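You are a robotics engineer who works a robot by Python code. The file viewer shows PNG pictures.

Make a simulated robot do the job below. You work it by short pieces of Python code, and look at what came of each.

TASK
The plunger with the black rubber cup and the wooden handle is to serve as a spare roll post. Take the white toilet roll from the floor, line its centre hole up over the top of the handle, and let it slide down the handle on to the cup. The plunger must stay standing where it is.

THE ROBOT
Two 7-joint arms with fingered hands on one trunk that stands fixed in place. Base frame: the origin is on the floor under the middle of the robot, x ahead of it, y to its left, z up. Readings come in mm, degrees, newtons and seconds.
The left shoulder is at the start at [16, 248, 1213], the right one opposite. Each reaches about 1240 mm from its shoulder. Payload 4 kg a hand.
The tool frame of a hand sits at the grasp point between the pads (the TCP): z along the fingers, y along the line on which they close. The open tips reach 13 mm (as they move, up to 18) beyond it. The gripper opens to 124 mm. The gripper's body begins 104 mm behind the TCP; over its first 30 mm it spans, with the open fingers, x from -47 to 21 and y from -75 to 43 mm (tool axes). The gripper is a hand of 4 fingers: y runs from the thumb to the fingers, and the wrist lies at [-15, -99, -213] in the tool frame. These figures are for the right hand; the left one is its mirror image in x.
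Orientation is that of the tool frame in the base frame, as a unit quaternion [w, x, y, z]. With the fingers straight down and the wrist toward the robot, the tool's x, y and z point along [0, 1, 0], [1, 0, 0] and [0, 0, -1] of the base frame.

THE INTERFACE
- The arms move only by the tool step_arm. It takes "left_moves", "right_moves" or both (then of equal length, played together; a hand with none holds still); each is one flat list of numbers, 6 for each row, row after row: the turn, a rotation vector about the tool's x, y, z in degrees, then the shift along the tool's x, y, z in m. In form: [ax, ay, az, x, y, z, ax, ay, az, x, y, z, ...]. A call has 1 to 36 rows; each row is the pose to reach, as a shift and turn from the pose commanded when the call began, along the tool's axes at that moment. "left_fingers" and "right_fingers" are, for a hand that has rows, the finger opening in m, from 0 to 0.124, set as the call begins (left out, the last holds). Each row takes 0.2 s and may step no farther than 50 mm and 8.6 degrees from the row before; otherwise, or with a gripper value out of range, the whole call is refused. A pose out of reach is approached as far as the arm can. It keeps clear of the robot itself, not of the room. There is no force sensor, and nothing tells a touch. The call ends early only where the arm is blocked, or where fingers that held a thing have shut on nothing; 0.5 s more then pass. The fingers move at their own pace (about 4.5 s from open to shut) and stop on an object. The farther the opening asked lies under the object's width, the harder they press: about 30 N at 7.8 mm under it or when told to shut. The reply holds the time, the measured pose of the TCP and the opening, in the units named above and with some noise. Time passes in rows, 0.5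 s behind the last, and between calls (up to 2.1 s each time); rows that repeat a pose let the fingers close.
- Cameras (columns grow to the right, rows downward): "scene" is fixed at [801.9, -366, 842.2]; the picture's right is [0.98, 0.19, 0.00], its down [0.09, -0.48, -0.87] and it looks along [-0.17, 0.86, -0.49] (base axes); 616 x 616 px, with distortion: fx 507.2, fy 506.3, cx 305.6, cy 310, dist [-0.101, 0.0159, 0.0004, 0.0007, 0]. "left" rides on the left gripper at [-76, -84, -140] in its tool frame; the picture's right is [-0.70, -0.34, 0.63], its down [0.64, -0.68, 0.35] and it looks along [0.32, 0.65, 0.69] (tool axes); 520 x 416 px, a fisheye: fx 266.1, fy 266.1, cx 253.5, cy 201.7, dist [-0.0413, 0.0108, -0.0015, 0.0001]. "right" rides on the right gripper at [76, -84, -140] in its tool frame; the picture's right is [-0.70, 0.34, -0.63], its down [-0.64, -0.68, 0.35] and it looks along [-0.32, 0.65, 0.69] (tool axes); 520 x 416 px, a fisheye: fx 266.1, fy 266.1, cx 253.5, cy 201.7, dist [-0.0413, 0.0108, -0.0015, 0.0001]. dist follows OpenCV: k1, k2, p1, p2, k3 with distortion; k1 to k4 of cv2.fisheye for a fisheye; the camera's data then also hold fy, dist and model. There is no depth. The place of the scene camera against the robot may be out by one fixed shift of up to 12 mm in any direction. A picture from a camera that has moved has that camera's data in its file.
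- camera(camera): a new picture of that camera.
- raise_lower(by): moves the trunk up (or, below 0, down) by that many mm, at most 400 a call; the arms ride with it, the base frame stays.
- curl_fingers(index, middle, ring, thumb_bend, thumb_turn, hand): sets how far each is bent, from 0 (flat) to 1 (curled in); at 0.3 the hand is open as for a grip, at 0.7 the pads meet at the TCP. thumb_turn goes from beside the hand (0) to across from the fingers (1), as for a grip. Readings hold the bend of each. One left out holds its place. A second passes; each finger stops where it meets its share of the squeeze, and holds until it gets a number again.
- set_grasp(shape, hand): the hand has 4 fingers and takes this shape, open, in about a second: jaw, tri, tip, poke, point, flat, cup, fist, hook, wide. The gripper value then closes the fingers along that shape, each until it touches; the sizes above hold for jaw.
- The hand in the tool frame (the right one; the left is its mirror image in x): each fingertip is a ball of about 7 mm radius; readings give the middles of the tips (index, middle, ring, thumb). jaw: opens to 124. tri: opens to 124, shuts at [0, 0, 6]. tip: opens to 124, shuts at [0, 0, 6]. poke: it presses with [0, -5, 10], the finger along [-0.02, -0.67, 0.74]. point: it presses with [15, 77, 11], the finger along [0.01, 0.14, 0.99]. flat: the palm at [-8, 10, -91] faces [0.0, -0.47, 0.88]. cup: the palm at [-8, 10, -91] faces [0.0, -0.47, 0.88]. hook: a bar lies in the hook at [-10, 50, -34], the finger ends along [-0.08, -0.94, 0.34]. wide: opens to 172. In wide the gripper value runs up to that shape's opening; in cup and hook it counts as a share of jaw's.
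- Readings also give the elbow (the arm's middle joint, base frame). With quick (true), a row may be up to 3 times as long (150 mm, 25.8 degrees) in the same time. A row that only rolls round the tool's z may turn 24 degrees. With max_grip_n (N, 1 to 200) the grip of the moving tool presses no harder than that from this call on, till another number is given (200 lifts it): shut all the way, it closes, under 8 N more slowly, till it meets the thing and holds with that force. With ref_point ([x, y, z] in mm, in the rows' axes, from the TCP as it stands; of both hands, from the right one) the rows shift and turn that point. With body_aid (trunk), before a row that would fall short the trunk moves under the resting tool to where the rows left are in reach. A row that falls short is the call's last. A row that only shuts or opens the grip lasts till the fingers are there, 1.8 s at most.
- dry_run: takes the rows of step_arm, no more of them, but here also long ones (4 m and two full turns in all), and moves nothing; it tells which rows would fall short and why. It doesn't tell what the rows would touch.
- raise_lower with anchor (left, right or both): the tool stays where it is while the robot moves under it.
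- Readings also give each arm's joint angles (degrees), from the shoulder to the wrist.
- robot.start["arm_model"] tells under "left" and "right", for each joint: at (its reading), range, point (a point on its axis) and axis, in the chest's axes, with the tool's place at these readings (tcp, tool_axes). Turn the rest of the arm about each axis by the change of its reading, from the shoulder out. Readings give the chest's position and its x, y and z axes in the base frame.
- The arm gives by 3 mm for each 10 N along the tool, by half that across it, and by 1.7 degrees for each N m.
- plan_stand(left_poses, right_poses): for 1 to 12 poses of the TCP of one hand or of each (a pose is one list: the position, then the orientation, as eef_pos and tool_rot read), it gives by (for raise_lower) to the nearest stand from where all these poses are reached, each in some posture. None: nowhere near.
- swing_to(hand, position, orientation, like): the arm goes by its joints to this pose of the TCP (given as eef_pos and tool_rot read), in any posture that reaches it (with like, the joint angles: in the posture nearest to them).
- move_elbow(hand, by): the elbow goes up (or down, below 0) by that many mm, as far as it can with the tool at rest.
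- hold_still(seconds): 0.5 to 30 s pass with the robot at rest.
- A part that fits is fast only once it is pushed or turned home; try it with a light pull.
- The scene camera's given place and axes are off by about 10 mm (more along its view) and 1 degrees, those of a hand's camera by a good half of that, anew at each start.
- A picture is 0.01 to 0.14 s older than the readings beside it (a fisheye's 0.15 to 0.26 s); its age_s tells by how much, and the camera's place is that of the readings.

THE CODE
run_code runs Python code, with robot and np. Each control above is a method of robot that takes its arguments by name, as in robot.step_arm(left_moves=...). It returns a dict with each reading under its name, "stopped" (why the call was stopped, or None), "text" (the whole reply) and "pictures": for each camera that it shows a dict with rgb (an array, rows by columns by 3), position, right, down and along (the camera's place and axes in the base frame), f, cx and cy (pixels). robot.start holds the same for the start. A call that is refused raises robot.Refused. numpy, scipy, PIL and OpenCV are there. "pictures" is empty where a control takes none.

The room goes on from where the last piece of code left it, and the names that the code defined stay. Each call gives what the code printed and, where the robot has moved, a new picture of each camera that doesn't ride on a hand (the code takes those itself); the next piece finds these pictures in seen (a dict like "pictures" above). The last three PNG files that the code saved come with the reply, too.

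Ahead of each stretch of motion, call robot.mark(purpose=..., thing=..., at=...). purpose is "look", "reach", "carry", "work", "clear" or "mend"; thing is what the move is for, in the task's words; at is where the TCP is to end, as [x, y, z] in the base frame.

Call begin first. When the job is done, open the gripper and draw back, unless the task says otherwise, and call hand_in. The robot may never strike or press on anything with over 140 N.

Request:
begin()

```text
The code runs in /workdir/runs/start0.
clock: 0.0
left_eef_pos: [422.1, 469.7, 652.9]
left_tool_rot: [0.001, 0.707, 0.707, -0.002]
left_grip_width: 123.7
left_shape: jaw
left_bend: [0.3, 0.3, 0.3, 0.3, 0.98]
left_fingertips: [[-8.0, 69.0, 5.2], [9.3, 69.5, 4.8], [26.0, 69.6, -0.1], [-0.2, -68.8, 0.9]]
left_joint angles: [-31.2, 54.5, 4.9, 126.8, 26.7, -52.3, 34.5]
left_elbow: [-117.9, 671.5, 941.9]
right_eef_pos: [868.8, 112.4, 653.6]
right_tool_rot: [0.001, 0.707, 0.707, 0.0]
right_grip_width: 123.4
right_shape: jaw
right_bend: [0.3, 0.3, 0.3, 0.3, 0.98]
right_fingertips: [[7.9, 69.3, 5.3], [-8.4, 68.2, 4.9], [-25.2, 69.7, -0.1], [-0.1, -68.6, 0.9]]
right_joint angles: [62.9, 7.1, -82.0, 62.5, 28.4, -62.1, 67.2]
right_elbow: [477.2, -275.9, 967.6]
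trunk travel left (down, up): [-370.0, 107.0]
chest position: [-19.1, 4.4, 1213.4]
chest axes: [[0.9995, 0.0001, -0.0325], [-0.0002, 1.0, -0.0036], [0.0325, 0.0036, 0.9995]]
at 0 s; pictures: scene
```

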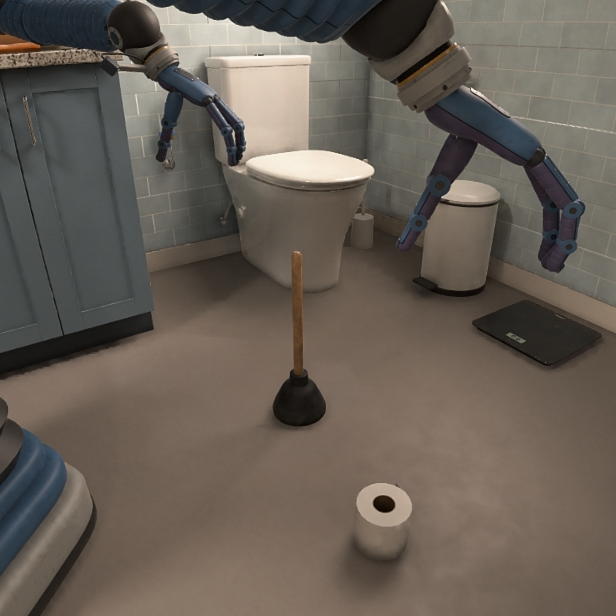

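```python
from PIL import Image
import cv2
print(robot.start.keys())
print(robot.start['arm_model'])
P={}
for c in ['scene','left','right']:
    r=robot.camera(camera=c)
    p=r['pictures'][c]; P[c]=p
    print(c,{k:v for k,v in p.items() if k!='rgb'})
    im=Image.fromarray(p['rgb']); im=im.resize((im.width*2,im.height*2),Image.LANCZOS); im.save(c+'0.png')
print(r['text'])
```

```text
dict_keys(['stopped', 'text', 'clock', 'left_eef_pos', 'left_tool_rot', 'left_grip_width', 'left_shape', 'left_bend', 'left_fingertips', 'left_joint angles', 'left_elbow', 'right_eef_pos', 'right_tool_rot', 'right_grip_width', 'right_shape', 'right_bend', 'right_fingertips', 'right_joint angles', 'right_elbow', 'trunk travel left (down, up)', 'chest position', 'chest axes', 'pictures', 'arm_model'])
{'left': {'at': [-31.23, 54.49, 4.91, 126.79, 26.73, -52.33, 34.49], 'range': [[-66.0, 170.0], [-23.0, 147.0], [-147.0, 147.0], [2.0, 144.0], [-164.0, 164.0], [-115.0, 115.0], [-172.0, 172.0]], 'point': [[35.9, 158.3, 2.5], [35.9, 243.6, 2.8], [-10.8, 370.9, -74.3], [-87.3, 669.7, -271.0], [60.4, 626.0, -305.7], [351.5, 480.0, -327.7], [386.1, 480.3, -370.4]], 'axis': [[0.0001, -1.0, -0.0036], [0.8568, 0.002, -0.5156], [0.2996, -0.8158, 0.4947], [-0.3448, -0.576, -0.7411], [-0.8918, 0.4474, 0.0672], [-0.4397, -0.8222, -0.3614], [-0.6292, -0.0052, 0.7772]], 'slides': [False, False, False, False, False, False, False], 'tcp': [457.9, 466.4, -537.4], 'tool_axes': [[-0.0005, 1.0, 0.0063], [0.9994, 0.0003, 0.0348], [0.0348, 0.0063, -0.9994]]}, 'right': {'at': [62.89, 7.11, -82.01, 62.53, 28.39, -62.1, 67.2], 'range': [[-66.0, 170.0], [-23.0, 147.0], [-147.0, 147.0], [2.0, 144.0], [-164.0, 164.0], [-115.0, 115.0], [-172.0, 172.0]], 'point': [[36.0, -167.2, 1.4], [36.0, -252.5, 1.0], [174.0, -271.5, -69.1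], [502.4, -280.0, -230.2], [614.3, -175.2, -268.1], [797.3, 90.9, -314.9], [831.9, 91.2, -357.7]], 'axis': [[0.0001, -1.0, -0.0036], [-0.4528, 0.0032, -0.8916], [0.8848, -0.122, -0.4498], [0.4331, -0.1412, 0.8902], [0.5608, 0.8154, -0.1435], [0.7165, -0.3911, 0.5776], [0.6291, 0.0045, -0.7773]], 'slides': [False, False, False, False, False, False, False], 'tcp': [903.7, 107.1, -524.5], 'tool_axes': [[0.0003, 1.0, 0.0059], [0.9994, -0.0005, 0.0346], [0.0346, 0.0059, -0.9994]]}}
scene {'position': array([ 801.9, -366. ,  842.2]), 'right': array([0.9815, 0.1913, 0.    ]), 'down': array([ 0.0931, -0.478 , -0.8734]), 'along': array([-0.1671,  0.8573, -0.487 ]), 'f': 507.2, 'cx': 305.6, 'cy': 310.0, 'fy': 506.3, 'dist': array([-0.101 ,  0.0159,  0.0004,  0.0007,  0.    ]), 'model': 'radial', 'age_s': 0.016}
left {'position': array([338.7, 395.2, 792.3]), 'right': array([-0.337 , -0.697 , -0.6329]), 'down': array([-0.6823,  0.6441, -0.3459]), 'along': array([ 0.6488,  0.3152, -0.6927]), 'f': 266.1, 'cx': 253.5, 'cy': 201.7, 'fy': 266.1, 'dist': array([-0.0413,  0.0108, -0.0015,  0.0001]), 'model': 'fisheye', 'age_s': 0.233}
right {'position': array([783.3, 188.3, 792. ]), 'right': array([ 0.3377, -0.6946,  0.6352]), 'down': array([-0.6827, -0.6453, -0.3428]), 'along': array([ 0.648 , -0.3179, -0.6922]), 'f': 266.1, 'cx': 253.5, 'cy': 201.7, 'fy': 266.1, 'dist': array([-0.0413,  0.0108, -0.0015,  0.0001]), 'model': 'fisheye', 'age_s': 0.181}
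taken
at 0 s; pictures: scene0.png, left0.png, right0.png
```

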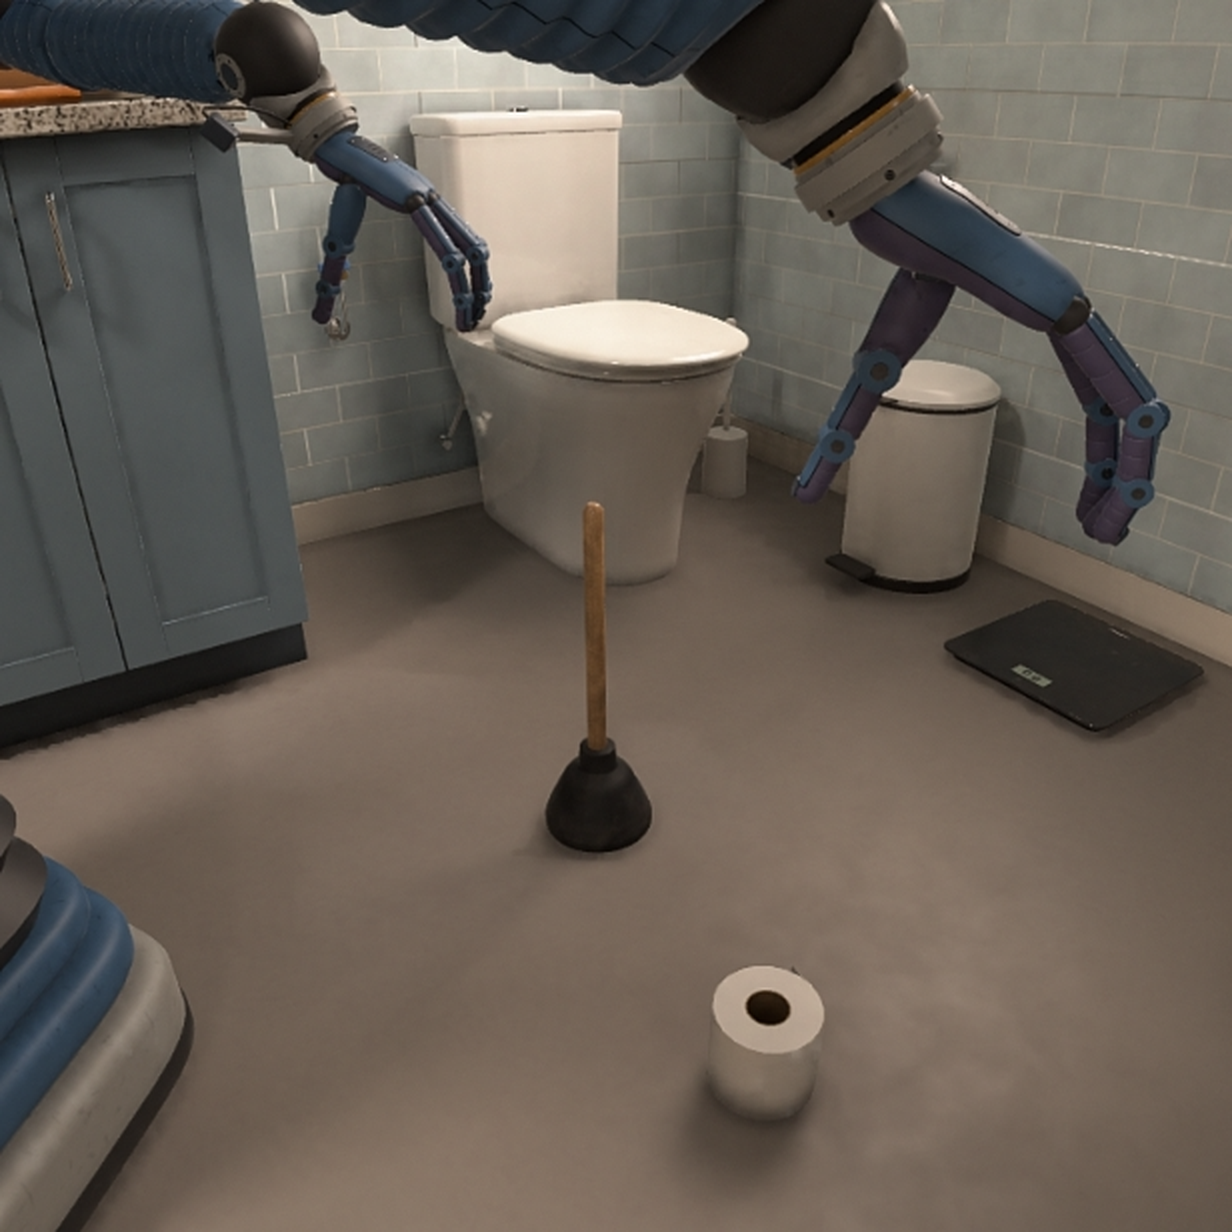

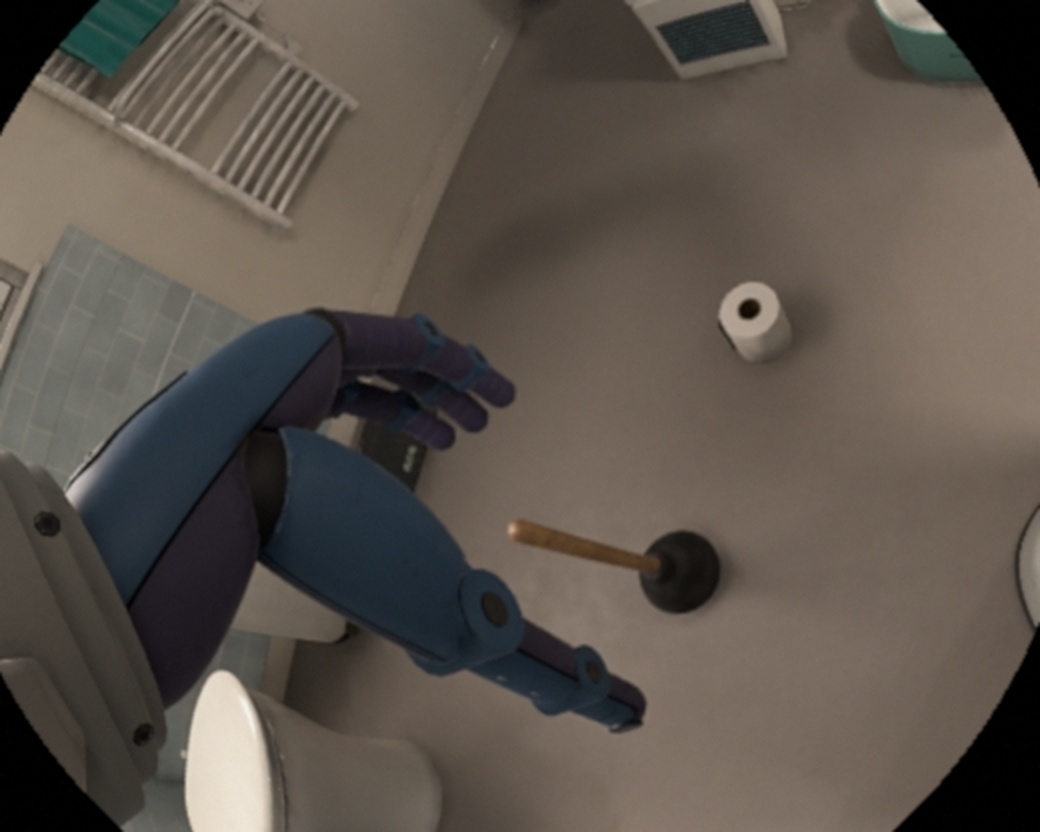

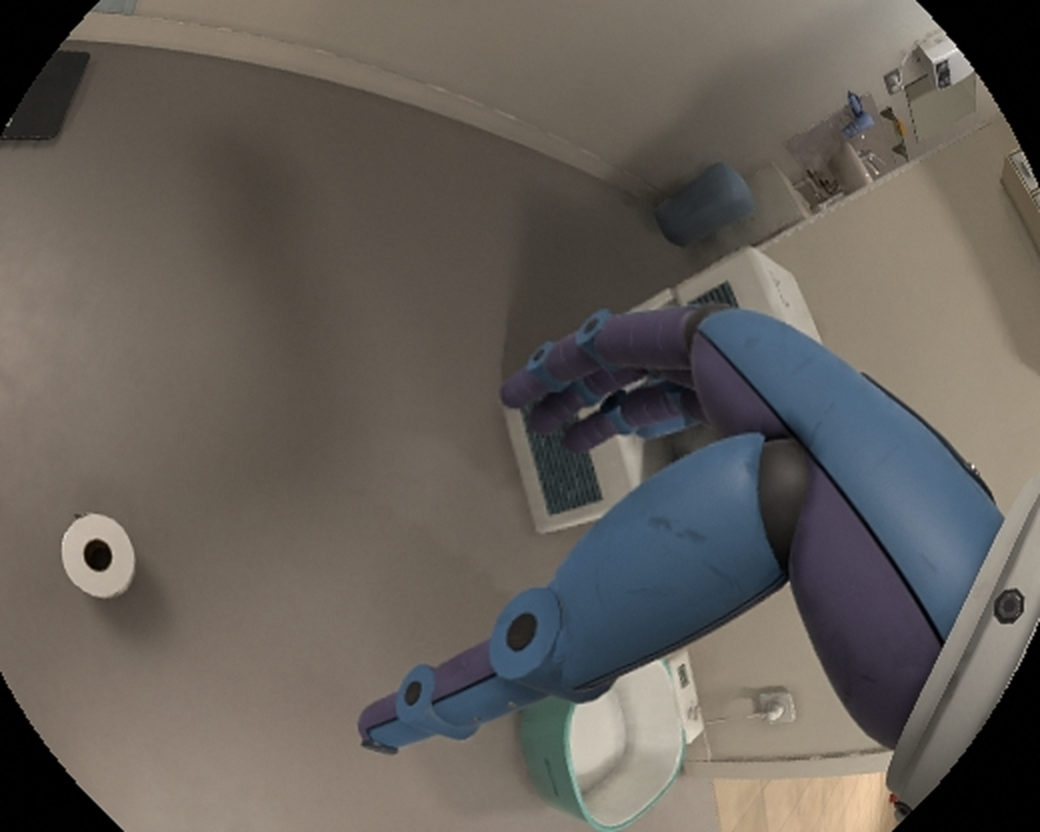

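```python
from PIL import ImageDraw
def ray(p,u,v):
    K=np.array([[p['f'],0,p['cx']],[0,p.get('fy',p['f']),p['cy']],[0,0,1.]])
    pt=np.array([[[u,v]]],float)
    if p['model']=='fisheye':
        xd=(u-p['cx'])/p['f']; yd=(v-p['cy'])/p['fy']; td=np.hypot(xd,yd); k=p['dist']; t=td
        for _ in range(20):
            t-= (t*(1+k[0]*t**2+k[1]*t**4+k[2]*t**6+k[3]*t**8)-td)/(1+3*k[0]*t**2+5*k[1]*t**4+7*k[2]*t**6+9*k[3]*t**8)
        d=np.array([xd/td*np.sin(t),yd/td*np.sin(t),np.cos(t)])
    else:
        x,y=cv2.undistortPoints(pt,K,np.array(p['dist']))[0,0]; d=np.array([x,y,1])
    d=d[0]*p['right']+d[1]*p['down']+d[2]*p['along']
    return np.array(p['position'],float),d/np.linalg.norm(d)
def proj(p,X):
    X=np.atleast_2d(np.array(X,float))-p['position']
    c=np.stack([X@p['right'],X@p['down'],X@p['along']],1)
    k=p['dist']
    if p['model']=='fisheye':
        r=np.hypot(c[:,0],c[:,1]); t=np.arctan2(r,c[:,2]); td=t*(1+k[0]*t**2+k[1]*t**4+k[2]*t**6+k[3]*t**8)
        x=c[:,0]/r*td;y=c[:,1]/r*td
    else:
        a=c[:,0]/c[:,2];b=c[:,1]/c[:,2];r2=a*a+b*b;f=1+k[0]*r2+k[1]*r2**2+k[4]*r2**3
        x=a*f+2*k[2]*a*b+k[3]*(r2+2*a*a);y=b*f+k[2]*(r2+2*b*b)+2*k[3]*a*b
    return np.stack([p['f']*x+p['cx'],p['fy']*y+p['cy']],1)
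def tri(rs):
    A=np.zeros((3,3));b=np.zeros(3)
    for o,d in rs:
        M=np.eye(3)-np.outer(d,d);A+=M;b+=M@o
    X=np.linalg.solve(A,b)
    return X,[round(float(np.linalg.norm(np.cross(X-o,d))),1) for o,d in rs]
def onz(p,u,v,z):
    o,d=ray(p,u,v);return o+d*(z-o[2])/d[2]
def crop(p,u0,v0,u1,v1,s,name=None,pts=None,grid=10):
    im=Image.fromarray(p['rgb']).crop((u0,v0,u1,v1)).resize(((u1-u0)*s,(v1-v0)*s),Image.BICUBIC)
    d=ImageDraw.Draw(im)
    for u in range((u0//grid+1)*grid,u1,grid):
        x=(u-u0+.5)*s; d.line([x,0,x,6],fill='yellow'); d.text((x-8,7),str(u),fill='yellow')
    for v in range((v0//grid+1)*grid,v1,grid):
        y=(v-v0+.5)*s; d.line([0,y,6,y],fill='yellow'); d.text((8,y-5),str(v),fill='yellow')
    if pts is not None:
        for u,v in pts:
            x=(u-u0+.5)*s;y=(v-v0+.5)*s; d.ellipse([x-1,y-1,x+1,y+1],fill='red')
    if name: im.save(name)
    return im
def cat(ims,name):
    W=sum(i.width for i in ims);H=max(i.height for i in ims);o=Image.new('RGB',(W,H));x=0
    for i in ims:o.paste(i,(x,0));x+=i.width
    o.save(name)
cat([crop(P['scene'],340,470,425,570,7),crop(P['left'],350,130,405,190,9),crop(P['right'],20,245,80,310,8)],'a.png')
cat([crop(P['scene'],260,240,340,440,5),crop(P['left'],245,245,370,315,8)],'b.png')
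```

```text
at 0 s; pictures: a.png, b.png
```

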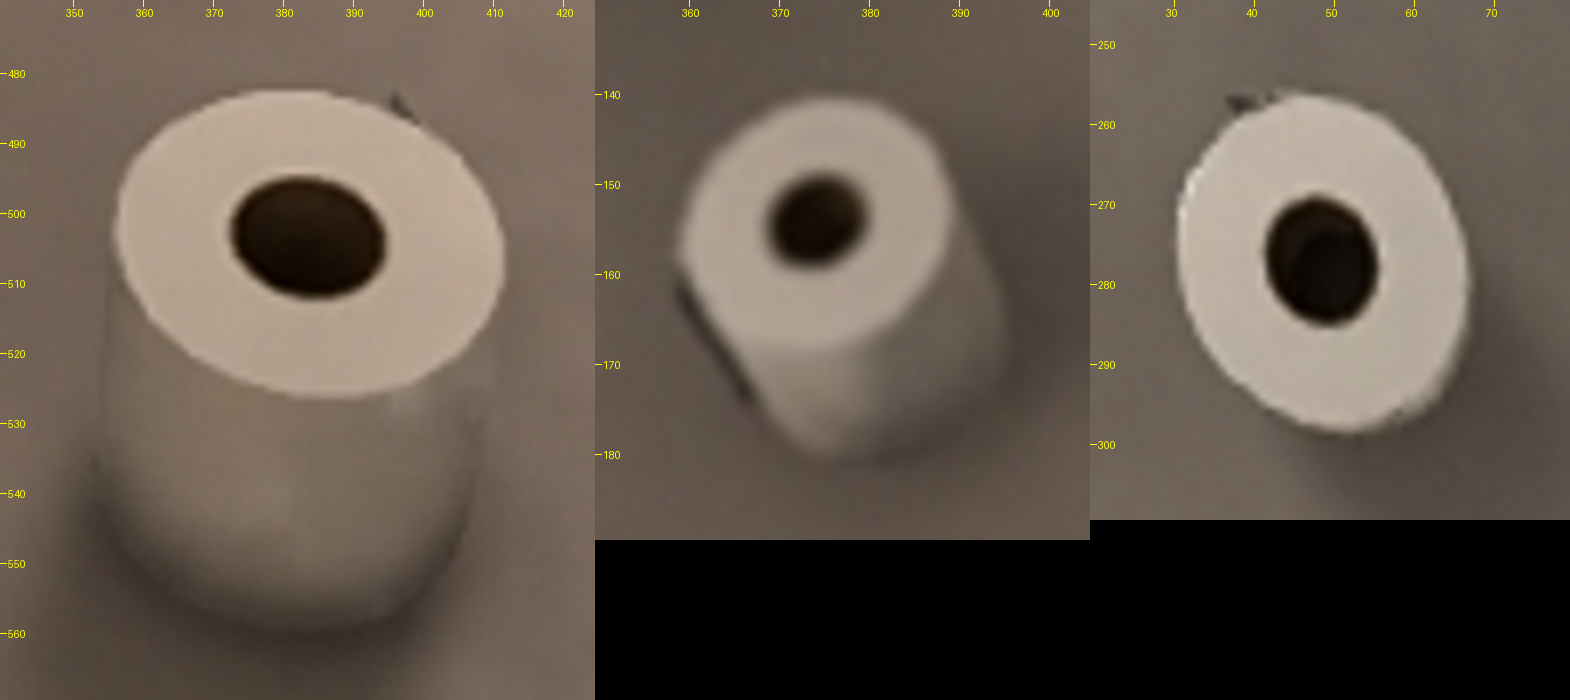

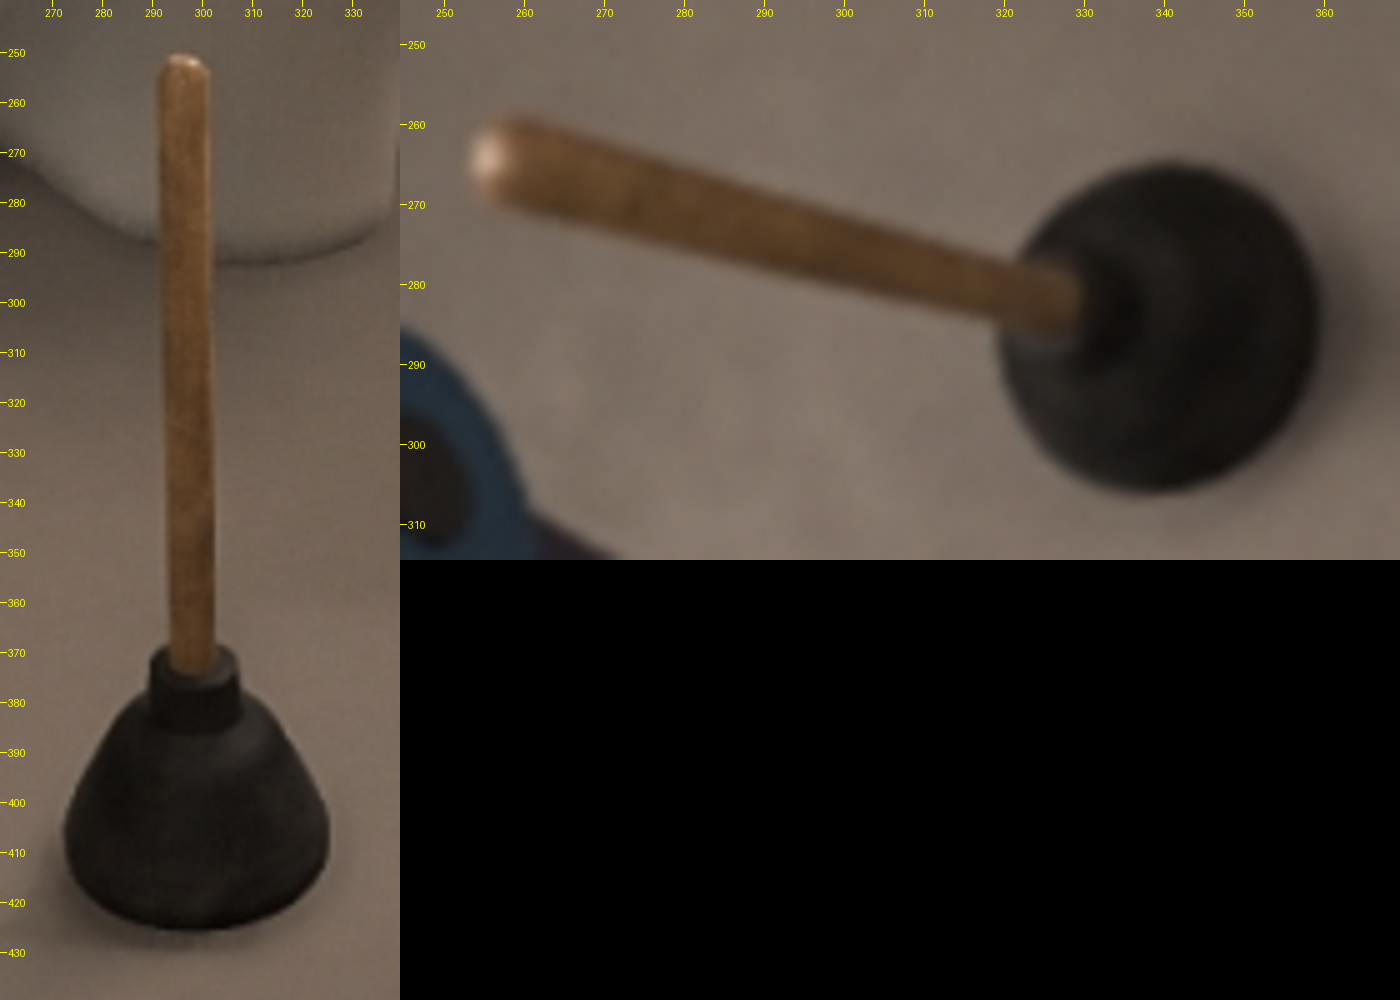

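```python
np.set_printoptions(precision=3,suppress=True)
S,L,Rr=P['scene'],P['left'],P['right']
print('roll top',tri([ray(S,383.4,503.4),ray(L,374.2,154),ray(Rr,48.5,277)]))
print(tri([ray(S,383.4,503.4),ray(L,374.2,154)]),tri([ray(S,383.4,503.4),ray(Rr,48.5,277)]),tri([ray(L,374.2,154),ray(Rr,48.5,277)]))
print('handle top',tri([ray(S,296.1,255.3),ray(L,259,264.7)]))
print('handle foot',tri([ray(S,298,372),ray(L,326,282.2)]))
print('cup',tri([ray(S,298.8,408),ray(L,339.5,285.5)]), onz(S,298.8,409,0),onz(L,340,285.6,0))
for z in [95,100,105]:
    print(z,np.linalg.norm(onz(S,355.7,502,z)-onz(S,411.6,507,z)),np.linalg.norm(onz(S,372.3,502.5,z)-onz(S,394.6,504.5,z)),
     np.linalg.norm(onz(Rr,30.3,274,z)-onz(Rr,67,280,z)), onz(S,383.4,503.4,z),onz(Rr,48.5,277,z),onz(L,374.2,154,z))
print(onz(S,383,559,0),onz(S,386,526.5,100))
print(np.linalg.norm(onz(S,272.2,408,0)-onz(S,325.5,408,0)))
print(np.linalg.norm(onz(S,290.8,256,420)-onz(S,301.5,256,420)))
print(np.linalg.norm(onz(S,289.3,372,110)-onz(S,307.3,372,110)))
```

```text
roll top (array([808.159, 271.908,  82.794]), [14.9, 5.0, 12.2])
(array([815.804, 277.135,  76.48 ]), [8.3, 8.3]) (array([809.514, 263.526, 100.6  ]), [12.2, 12.2]) (array([799.808, 270.302,  83.772]), [5.3, 5.3])
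handle top (array([581.261, 625.592, 405.276]), [8.7, 8.7])
handle foot (array([580.972, 627.503,  93.359]), [9.3, 9.3])
cup (array([581.864, 630.145, -23.284]), [8.8, 8.8]) [594.598 607.312   0.   ] [565.968 617.168   0.   ]
95 100.77738644533304 40.27778586638448 101.62479662953243 [821.835 268.376  95.   ] [797.458 264.215  95.   ] [794.942 276.914  95.   ]
100 100.10301956601465 40.008261068027956 100.89578087178832 [821.701 264.131 100.   ] [797.356 263.67  100.   ] [791.67  277.762 100.   ]
105 99.42865268669637 39.73873626967155 100.16676511404428 [821.568 259.886 105.   ] [797.255 263.126 105.   ] [788.399 278.611 105.   ]
[832.35  220.092   0.   ] [829.458 214.931 100.   ]
135.3068208567815
22.654460921803096
43.80492193396245
at 0 s; pictures: none, as the robot has not moved
```

```python
from scipy.spatial.transform import Rotation as Ro, Slerp
def Rq(q): return Ro.from_quat([q[1],q[2],q[3],q[0]]).as_matrix()
def qR(R):
    q=Ro.from_matrix(R).as_quat(); return [float(q[3]),float(q[0]),float(q[1]),float(q[2])]
def side(az,pitch):
    a,t=np.radians([az,pitch]); z=np.array([np.cos(a)*np.cos(t),np.sin(a)*np.cos(t),-np.sin(t)]); y=np.array([-np.sin(a),np.cos(a),0]); return np.stack([np.cross(y,z),y,z],1)
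print('flap',onz(S,395.7,483,100)-onz(S,383.4,503.4,100),onz(Rr,37,257,100)-onz(Rr,48.5,277,100))
for az in [-20,0,15]:
  for pitch in [25,35,45]:
    R=side(az,pitch)
    r=robot.plan_stand(left_poses=[[805,268,55]+qR(R),[580,620,510]+qR(R),[580,620,220]+qR(R)])
    print(az,pitch,r['text'])
st=robot.start
def tips(r,h): return np.array(r[h+'_fingertips'])@Rq(r[h+'_tool_rot']).T+np.array(r[h+'_eef_pos'])
tl,tr=tips(st,'left'),tips(st,'right')
print(proj(S,tl),proj(S,tr),proj(L,tl),proj(Rr,tr))
cat([crop(S,145,120,255,180,7,pts=proj(S,tl)),crop(S,385,215,435,265,7,pts=proj(S,tr)),crop(S,525,225,590,285,7,pts=proj(S,tr))],'a.png')
cat([crop(L,200,170,270,235,8,pts=proj(L,tl)),crop(L,280,315,335,375,8,pts=proj(L,tl))],'b.png')
cat([crop(Rr,240,170,310,235,8,pts=proj(Rr,tr)),crop(Rr,170,325,225,385,8,pts=proj(Rr,tr))],'c.png')
```

```text
flap [19.661 52.187 -0.   ] [18.032 53.175  0.   ]
-20 25 by: None
-20 35 by: None
-20 45 by: -300.0
0 25 by: -300.0
0 35 by: None
0 45 by: None
15 25 by: None
15 35 by: None
15 45 by: None
[[219.788 161.29 ]
 [223.416 158.901]
 [226.438 154.101]
 [147.938 155.604]] [[536.013 258.841]
 [538.372 264.982]
 [544.903 267.439]
 [395.839 246.657]] [[246.091 188.269]
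 [231.653 201.194]
 [214.876 211.666]
 [309.722 353.341]] [[263.453 186.613]
 [276.457 199.998]
 [293.775 209.378]
 [200.995 350.741]]
at 0 s; pictures: scene, a.png, b.png, c.png
```

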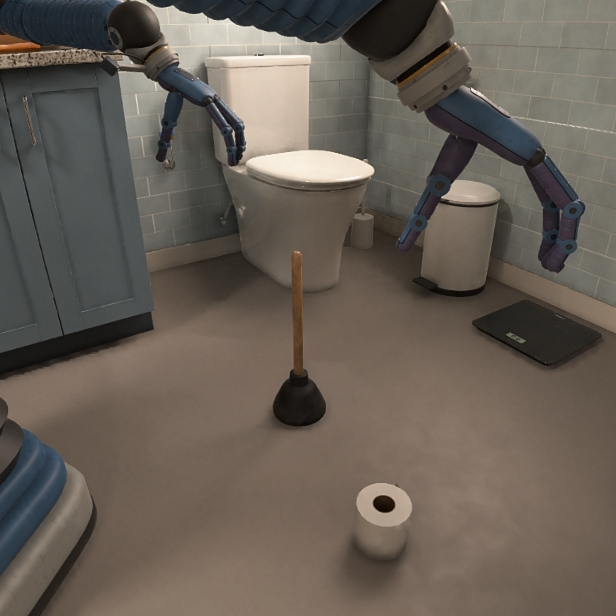

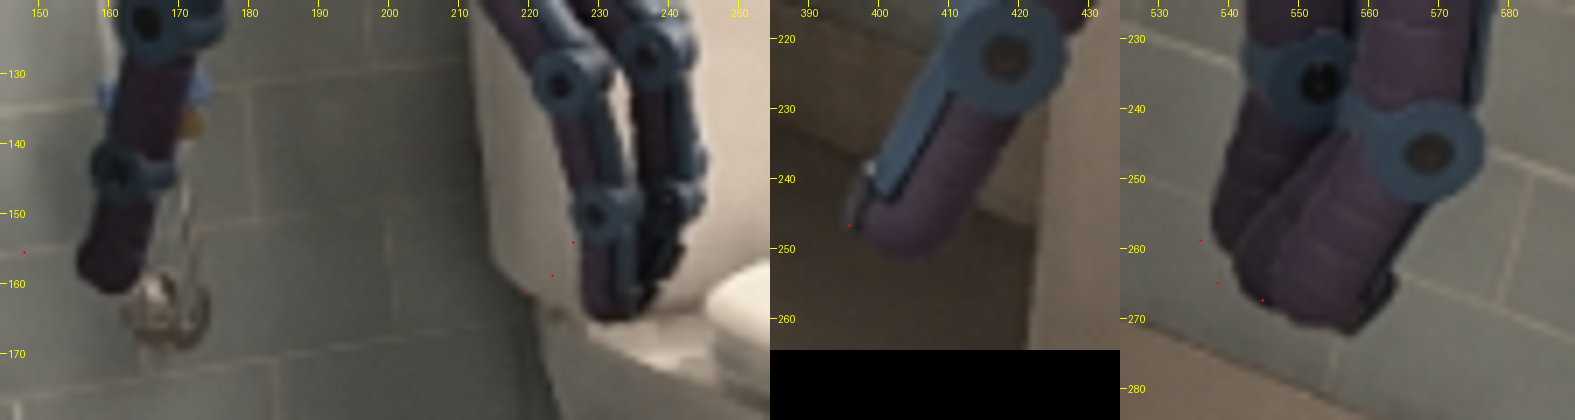

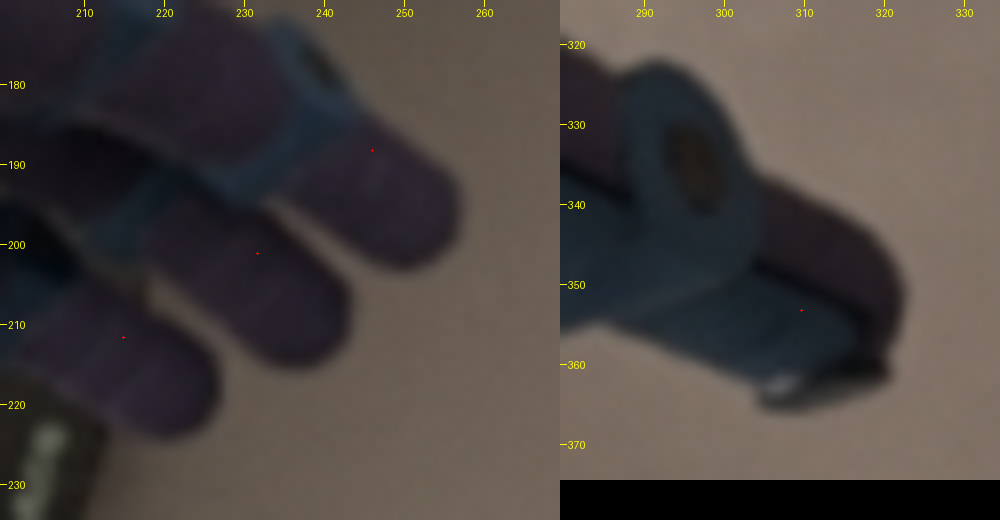

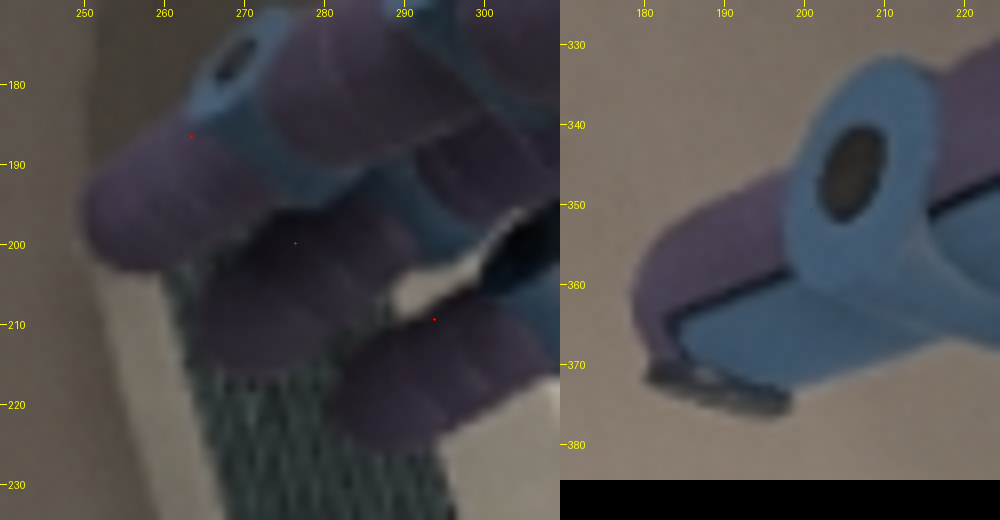

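```python
for az in [-45,-30,-15,0,15]:
  for pitch in [20,30,45]:
    R=side(az,pitch)
    o=[]
    for X in ([800,268,60],[570,620,510],[570,620,220]):
        o.append(robot.plan_stand(left_poses=[X+qR(R)])['by'])
    print(az,pitch,o)
```

```text
-45 20 [-300.0, -100.0, -300.0]
-45 30 [-300.0, -100.0, -300.0]
-45 45 [-300.0, 0.0, -300.0]
-30 20 [-300.0, -100.0, -300.0]
-30 30 [None, 0.0, -300.0]
-30 45 [-300.0, 0.0, -200.0]
-15 20 [None, 0.0, -300.0]
-15 30 [None, 0.0, -300.0]
-15 45 [-300.0, 0.0, -200.0]
0 20 [-300.0, 0.0, -300.0]
0 30 [None, 0.0, -200.0]
0 45 [None, 0.0, -200.0]
15 20 [None, 0.0, -300.0]
15 30 [None, 0.0, -200.0]
15 45 [None, 0.0, -200.0]
at 0 s; pictures: scene
```

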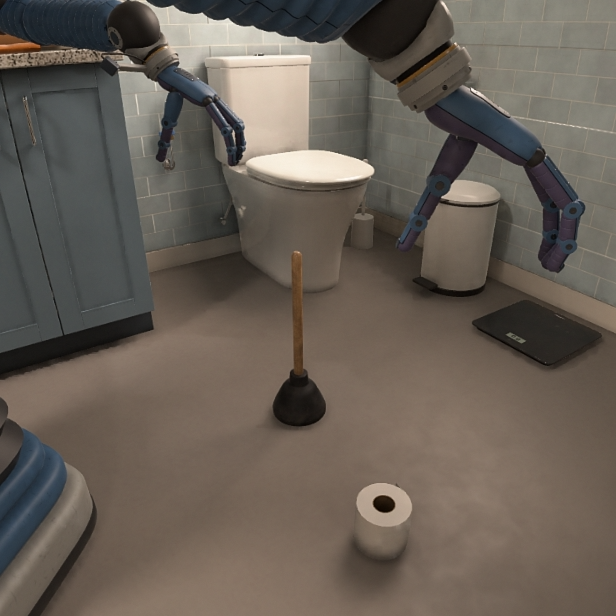

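```python
from scipy.optimize import least_squares
from scipy.ndimage import map_coordinates, gaussian_filter
def corr(p,c):
    q=dict(p); A=np.stack([p['right'],p['down'],p['along']],1)
    q['position']=p['position']+A@c[:3]; B=A@Ro.from_rotvec(np.radians(c[3:6])).as_matrix()
    q['right'],q['down'],q['along']=B.T; return q
def res0(x):
    s,l,r=corr(S,x[:6]),corr(L,x[6:12]),corr(Rr,x[12:18]); roll=x[18:21]; h=x[21:24]
    o=[x[:3]/9,x[3:6]/.7,x[6:9]/4,x[9:12]/.4,x[12:15]/4,x[15:18]/.4,[(roll[2]-98)/4]]
    def a(p,X,uv,sg): o.append(((proj(p,X)-np.array(uv))/sg).ravel())
    a(s,roll,[383.4,503.4],.4);a(l,roll,[374.2,154],.4);a(r,roll,[48.5,277],.4)
    a(s,h,[296.1,255.3],.5);a(l,h,[259,264.7],.5)
    a(s,[h[0],h[1],x[24]],[298,372],.7);a(l,[h[0],h[1],x[24]],[326,282.2],.7)
    a(s,[h[0],h[1],4],[298.8,408],1);a(l,[h[0],h[1],4],[339.8,285.5],1)
    a(s,tl[[0,3]],[[231,161.7],[159.7,157]],1);a(s,tr[[0,2,3]],[[544.5,256],[553,264],[404.3,244.5]],1.2)
    a(l,tl,[[249.5,195.7],[235.8,208],[219.8,217],[312,353]],1.5)
    a(r,tr,[[257.7,196],[271.5,208.8],[288,218.6],[189,362.5]],1.5)
    return np.concatenate(o)
x0=np.r_[np.zeros(18),800,268,100,570,620,410,110]
f=least_squares(res0,x0); X0=f.x; print(X0,f.cost); print(np.sqrt(np.diag(np.linalg.inv(f.jac.T@f.jac))))
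AM=st['arm_model']
def fk(h,q,cp,ca):
    m=AM[h]; R=np.eye(3); t=np.zeros(3); pts=[]
    for i in range(7):
        p=np.array(m['point'][i]); pts.append(R@p+t)
        Ri=Ro.from_rotvec(np.array(m['axis'][i])*np.radians(q[i]-m['at'][i])).as_matrix()
        t=t+R@(p-Ri@p); R=R@Ri
    C=np.array(ca).T
    return C@(R@np.array(m['tcp'])+t)+cp, C@R@np.array(m['tool_axes']).T, np.array(pts)@C.T+cp
def ik(h,X,R,q0,cp,ca):
    lo,hi=np.array(AM[h]['range']).T
    def e(q):
        p,Q,_=fk(h,q,cp,ca); return np.r_[p-X,np.degrees(Ro.from_matrix(Q.T@R).as_rotvec())*5,(q-q0)*.02]
    f=least_squares(e,np.clip(q0,lo+.1,hi-.1),bounds=(lo,hi)); return f.x,np.linalg.norm(f.fun[:6])
cp=np.array(st['chest position'])-[0,0,360]; ca=st['chest axes']
for az in [-45,-20,0,15]:
    q=np.array(st['left_joint angles'])
    for X in ([800,268,60],[570,620,510],[570,620,220]):
        q,e=ik('left',np.array(X),side(az,30),q,cp,ca); pts=fk('left',q,cp,ca)[2]
        print(az,X,q.round(0),round(e,1),pts[3].round(),pts[5].round())
```

```text
[  0.268   7.805  -4.712   0.501  -1.089  -0.155  -3.76   -3.605  -7.072
   0.47    0.177  -0.308   6.298  -6.119   3.563   0.343  -0.257  -0.147
 805.825 265.755  95.482 570.111 608.986 420.215 114.552] 12.18891502378769
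[2.857 1.863 2.412 0.143 0.207 0.162 0.953 1.164 1.676 0.231 0.191 0.225
 0.943 1.307 1.54  0.308 0.213 0.246 1.597 2.412 2.399 1.549 1.948 1.507
 2.771]
-45 [800, 268, 60] [ 14.  12. -11.  58.  40.  -2.  45.] 0.0 [161. 347. 363.] [594. 334. 154.]
-45 [570, 620, 510] [-18.  39.  33. 113.  63. -44.  53.] 0.0 [-89. 588. 473.] [364. 686. 604.]
-45 [570, 620, 220] [-11.  23.  26.  87.  80. -34.  10.] 0.0 [-59. 468. 387.] [364. 686. 314.]
-20 [800, 268, 60] [ 13.   8. -16.  60. -67. -29. 161.] 0.1 [154. 310. 355.] [586. 241. 154.]
-20 [570, 620, 510] [-36.  59.  24. 123.   4. -43. 135.] 0.0 [-112.  702.  633.] [356. 593. 604.]
-20 [570, 620, 220] [-20.  34.   8.  96. -17. -20. 129.] 0.0 [-106.  543.  442.] [356. 593. 314.]
0 [800, 268, 60] [ 18.   7. -27.  55. -61. -54. 172.] 0.0 [196. 297. 367.] [608. 169. 154.]
0 [570, 620, 510] [-21.  47.  15. 126.  -7. -68. 135.] 0.0 [-82. 636. 520.] [378. 521. 604.]
0 [570, 620, 220] [-17.  31.   3.  99. -35. -43. 149.] 0.0 [-91. 517. 421.] [378. 521. 314.]
15 [800, 268, 60] [ 20. -11.   6.  49. -90. -53. 172.] 5.3 [213. 154. 381.] [640. 124. 159.]
15 [570, 620, 510] [ -6.  21.  18. 126. -23. -76. 116.] 0.0 [-11. 445. 372.] [410. 475. 604.]
15 [570, 620, 220] [-11.  13.  13.  99. -43. -50. 140.] 0.0 [-59. 376. 355.] [410. 475. 314.]
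at 0 s; pictures: none, as the robot has not moved
```

```python
Sc=corr(S,X0[:6]);Lc=corr(L,X0[6:12]);Rc=corr(Rr,X0[12:18])
for n,uv in dict(cab1=(153,329),cab2=(0,374),toilet=(310,292),base=(96,510),base2=(35,615),scale=(473,324),scale2=(548,365),bin=(440,296)).items(): print(n,onz(Sc,*uv,0).round())
print('heater',onz(Rc,268,266,0).round(),'tub',onz(Rc,262,365,0).round())
def rows_for(cur_p,cur_R,poses):
    o=[]
    for p,R in poses:
        o+=list(np.degrees(Ro.from_matrix(cur_R.T@R).as_rotvec()))+list(cur_R.T@(np.array(p)-cur_p)/1000)
    return [float(v) for v in o]
for az in [-75,-60]:
    q=np.array(st['left_joint angles'])
    for X in ([806,266,60],[570,609,510],[570,609,220]):
        q,e=ik('left',np.array(X),side(az,30),q,cp,ca); pts=fk('left',q,cp,ca)[2]
        print(az,X,q.round(0),round(e,1),pts[3].round(),pts[5].round())
```

```text
cab1 [ 16. 900.   0.]
cab2 [-314.  570.    0.]
toilet [ 465. 1264.    0.]
base [235. 204.   0.]
base2 [253. -24.  -0.]
scale [1039. 1140.    0.]
scale2 [1240.  937.    0.]
bin [ 935. 1326.    0.]
heater [1329. -359.    0.] tub [ 945. -510.   -0.]
-75 [806, 266, 60] [ 27.   4.  21.  39.  76. -47. -34.] 0.0 [266. 300. 399.] [661. 426. 154.]
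-75 [570, 609, 510] [  4.  29.  39.  99.  81. -82.  16.] 0.0 [ 61. 519. 411.] [425. 769. 604.]
-75 [570, 609, 220] [  4.  21.  37.  72.  82. -74. -16.] 0.0 [ 66. 454. 378.] [425. 769. 314.]
-60 [806, 266, 60] [ 28.  28. -51.  50.  32.  10.  84.] 0.0 [245. 465. 439.] [624. 383. 154.]
-60 [570, 609, 510] [ 30.  98. -66. 107.  60.  15.  93.] 0.0 [ 10. 767. 898.] [388. 726. 604.]
-60 [570, 609, 220] [ 21.  74. -70.  80.  58.  28.  84.] 0.0 [ 88. 738. 690.] [388. 726. 314.]
at 0 s; pictures: none, as the robot has not moved
```

```python
crop(S,0,20,170,400,3,'a.png',grid=20)
def ease(n,acc=0.3):
    t=np.linspace(0,1,1001); v=np.minimum(1,np.minimum(t,1-t)/acc); v=np.sin(v*np.pi/2); s=np.cumsum(v); s/=s[-1]
    return np.interp(np.arange(1,n+1)/n,t,s)
def bez(pts,s):
    pts=np.array(pts,float); t=np.linspace(0,1,400)[:,None]
    from math import comb
    n=len(pts)-1; C=sum(comb(n,i)*t**i*(1-t)**(n-i)*pts[i] for i in range(n+1))
    l=np.r_[0,np.cumsum(np.linalg.norm(np.diff(C,axis=0),axis=1))]; l/=l[-1]
    return np.stack([np.interp(s,l,C[:,k]) for k in range(3)],1)
def path(pts,R0,R1,n,acc=.3):
    s=ease(n,acc); sl=Slerp([0,1],Ro.from_matrix([R0,R1]))
    return list(zip(bez(pts,s),sl(np.clip(s,0,1)).as_matrix()))
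def sim(poses,q,cp,ca,h='left',every=3):
    q=np.array(q,float)
    for i,(p,R) in enumerate(poses):
        q,e=ik(h,p,R,q,cp,ca); pts=fk(h,q,cp,ca)[2]
        if i%every==0 or i==len(poses)-1: print(i,p.round(),q.round(),round(e,1),'elbow',pts[3].round(),'cab',round((pts[3][0]-pts[3][1]+884)/2**.5))
    return q
p0=np.array(st['left_eef_pos']);R0=Rq(st['left_tool_rot']);cp0=np.array(st['chest position'])
for az in [-60,-30,-10]:
    R1=side(az,30); hh=np.array([np.cos(np.radians(az)),np.sin(np.radians(az)),0])
    tgt=np.array([806,266,510])-hh*100
    ps=path([p0,tgt],R0,R1,20)
    print(az,np.degrees(Ro.from_matrix(R0.T@R1).magnitude()))
    q=sim(ps,st['left_joint angles'],cp0,ca)
    r=robot.dry_run(left_moves=rows_for(p0,R0,ps)); print({k:v for k,v in r.items() if k!='pictures'})
```

```text
-60 66.25691790877612
0 [425. 469. 652.] [-30.  54.   4. 126.  27. -51.  34.] 0.0 elbow [-112.  671.  939.] cab 71
3 [463. 455. 635.] [-24.  51.   1. 121.  31. -48.  35.] 0.0 elbow [-93. 654. 906.] cab 97
6 [525. 434. 609.] [-16.  46.  -3. 112.  37. -43.  35.] 0.0 elbow [-59. 620. 857.] cab 145
9 [589. 411. 581.] [ -9.  40.  -6. 103.  43. -36.  34.] 0.0 elbow [-19. 582. 816.] cab 200
12 [653. 389. 554.] [ -2.  35.  -9.  92.  52. -29.  32.] 0.0 elbow [ 28. 545. 786.] cab 259
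15 [715. 367. 527.] [  5.  31. -13.  80.  68. -20.  24.] 0.0 elbow [ 81. 512. 769.] cab 320
18 [753. 354. 511.] [  9.  27. -13.  72.  84. -18.   9.] 0.0 elbow [114. 474. 755.] cab 370
19 [756. 353. 510.] [ 10.  26. -12.  71.  85. -18.   8.] 0.0 elbow [117. 471. 754.] cab 375
{'stopped': None, 'text': 'every row is in reach\nleft fingertips at the last pose, as now bent (base frame): [[820.0, 381.0, 518.0], [816.0, 389.0, 503.0], [810.0, 400.0, 491.0], [697.0, 319.0, 512.0]]', 'every row is in reach': '', 'left fingertips at the last pose, as now bent (base frame)': [[820.0, 381.0, 518.0], [816.0, 389.0, 503.0], [810.0, 400.0, 491.0], [697.0, 319.0, 512.0]]}
-30 82.69095774274822
0 [425. 468. 652.] [-30.  54.   4. 126.  27. -52.  34.] 0.0 elbow [-114.  670.  937.] cab 71
3 [459. 451. 635.] [-25.  48.   2. 122.  25. -50.  38.] 0.0 elbow [-110.  634.  888.] cab 99
6 [514. 422. 609.] [-19.  37.   1. 116.  22. -46.  43.] 0.0 elbow [-97. 562. 814.] cab 159
9 [571. 393. 581.] [-14.  26.   2. 109.  17. -40.  48.] 0.0 elbow [-75. 473. 753.] cab 237
12 [628. 363. 554.] [ -9.  14.   5. 101.  12. -33.  53.] 0.0 elbow [-42. 374. 712.] cab 331
15 [683. 335. 527.] [ -4.   2.  10.  92.   8. -24.  58.] 0.0 elbow [  5. 274. 694.] cab 435
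18 [717. 317. 511.] [  1.  -4.  14.  86.   6. -18.  60.] 0.0 elbow [ 42. 217. 694.] cab 501
19 [719. 316. 510.] [  1.  -5.  15.  85.   5. -17.  60.] 0.0 elbow [ 45. 213. 695.] cab 506
{'stopped': None, 'text': 'every row is in reach\nleft fingertips at the last pose, as now bent (base frame): [[761.0, 373.0, 517.0], [754.0, 377.0, 503.0], [743.0, 385.0, 491.0], [686.0, 257.0, 512.0]]', 'every row is in reach': '', 'left fingertips at the last pose, as now bent (base frame)': [[761.0, 373.0, 517.0], [754.0, 377.0, 503.0], [743.0, 385.0, 491.0], [686.0, 257.0, 512.0]]}
-10 96.7890557676984
0 [425. 468. 652.] [-30.  54.   4. 126.  27. -52.  35.] 0.0 elbow [-114.  669.  936.] cab 71
3 [457. 447. 635.] [-26.  45.   3. 123.  22. -51.  39.] 0.0 elbow [-119.  619.  874.] cab 104
6 [510. 412. 609.] [-20.  31.   3. 118.  12. -48.  47.] 0.0 elbow [-115.  514.  786.] cab 180
9 [565. 376. 581.] [-15.  15.   5. 112.   1. -42.  55.] 0.0 elbow [-94. 382. 723.] cab 289
12 [620. 341. 554.] [-10.  -2.  11. 104. -12. -32.  63.] 0.0 elbow [-49. 233. 697.] cab 426
15 [673. 306. 527.] [ -1. -20.  23.  94. -24. -19.  70.] 0.0 elbow [ 28.  86. 719.] cab 584
18 [705. 285. 511.] [  3. -23.  25.  87. -53. -15. 104.] 0.0 elbow [ 63.  59. 730.] cab 628
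19 [708. 283. 510.] [  3. -23.  25.  86. -56. -15. 108.] 0.0 elbow [ 65.  59. 731.] cab 629
{'stopped': None, 'text': 'every row is in reach\nleft fingertips at the last pose, as now bent (base frame): [[728.0, 351.0, 517.0], [719.0, 353.0, 503.0], [707.0, 356.0, 490.0], [696.0, 217.0, 512.0]]', 'every row is in reach': '', 'left fingertips at the last pose, as now bent (base frame)': [[728.0, 351.0, 517.0], [719.0, 353.0, 503.0], [707.0, 356.0, 490.0], [696.0, 217.0, 512.0]]}
at 0 s; pictures: scene, a.png
```

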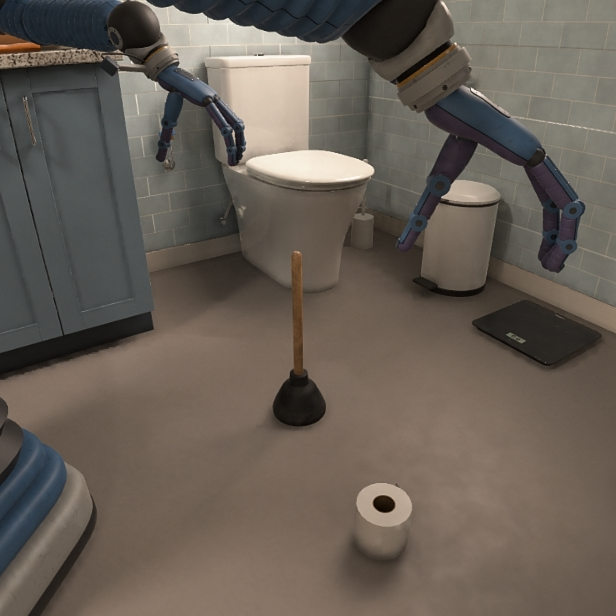

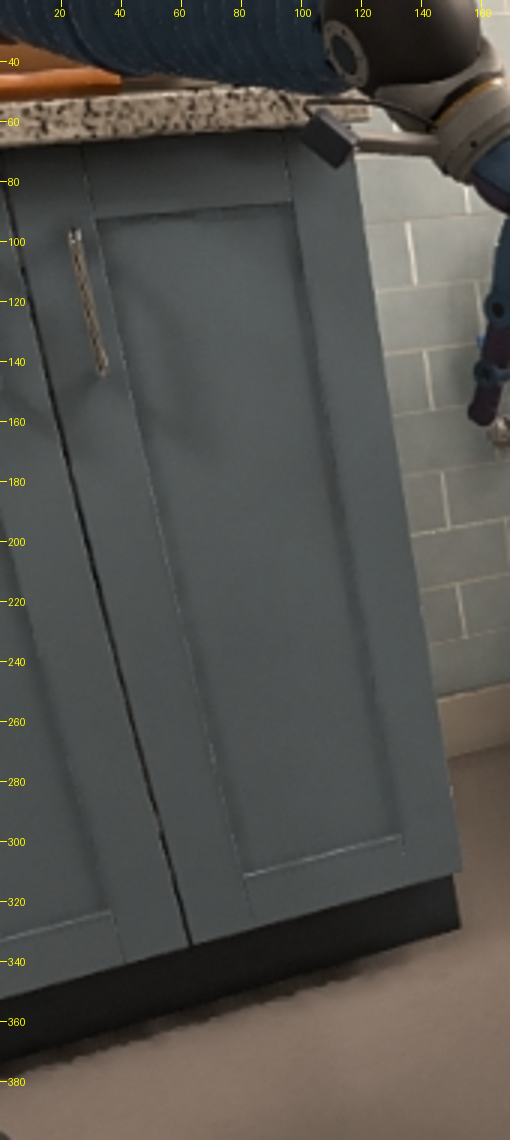

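```python
AZ=-60;R1=side(AZ,30); hh=np.array([np.cos(np.radians(AZ)),np.sin(np.radians(AZ)),0])
tgt=np.array([806,266,505])-hh*100
ps=path([p0,p0+[150,-60,0],tgt],R0,R1,16)
robot.mark(purpose='reach',thing='white toilet roll',at=[float(v) for v in tgt])
r=robot.step_arm(left_moves=rows_for(p0,R0,ps),left_fingers=0.124); print(r['text'])
SN=[dict(st=st,**P)]
def snap(r,cams=('scene','left','right')):
    d={'st':r}
    for c in cams:
        p=robot.camera(camera=c)['pictures'][c]; d[c]=p
        if c!='scene':
            im=Image.fromarray(p['rgb']); im.resize((im.width*2,im.height*2),Image.LANCZOS).save(c+'.png')
    SN.append(d); return d
d=snap(r)
```

```text
clock: 1.3
left_eef_pos: [454.5, 457.4, 652.4]
left_tool_rot: [0.035, 0.692, 0.72, -0.023]
left_grip_width: 123.9
left_shape: jaw
left_bend: [0.3, 0.3, 0.3, 0.3, 0.98]
left_fingertips: [[-8.0, 69.0, 5.2], [9.3, 69.5, 4.8], [26.0, 69.6, -0.1], [-0.2, -68.8, 0.9]]
left_joint angles: [-26.1, 53.1, 2.6, 123.8, 30.1, -51.2, 35.3]
left_elbow: [-95.3, 666.2, 921.9]
right_eef_pos: [869.6, 110.9, 653.9]
right_tool_rot: [0.001, 0.707, 0.707, 0.0]
right_grip_width: 123.4
right_shape: jaw
right_bend: [0.3, 0.3, 0.3, 0.3, 0.98]
right_fingertips: [[7.9, 69.3, 5.3], [-8.4, 68.2, 4.9], [-25.2, 69.7, -0.1], [-0.1, -68.6, 0.9]]
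right_joint angles: [62.9, 6.9, -82.0, 62.4, 28.3, -62.4, 67.2]
right_elbow: [475.5, -274.9, 968.5]
left joints allow a turn about the tool's z of: [40.0, -100.0]
trunk travel left (down, up): [-371.0, 106.0]
chest position: [-19.4, -1.6, 1213.8]
chest axes: [[0.9994, -0.0003, -0.0332], [0.0003, 1.0, 0.0004], [0.0332, -0.0004, 0.9994]]
stopped in row 5 (left hand): the arm was blocked; the commanded pose is now the measured one
at 1 s; pictures: scene, left.png, right.png
```

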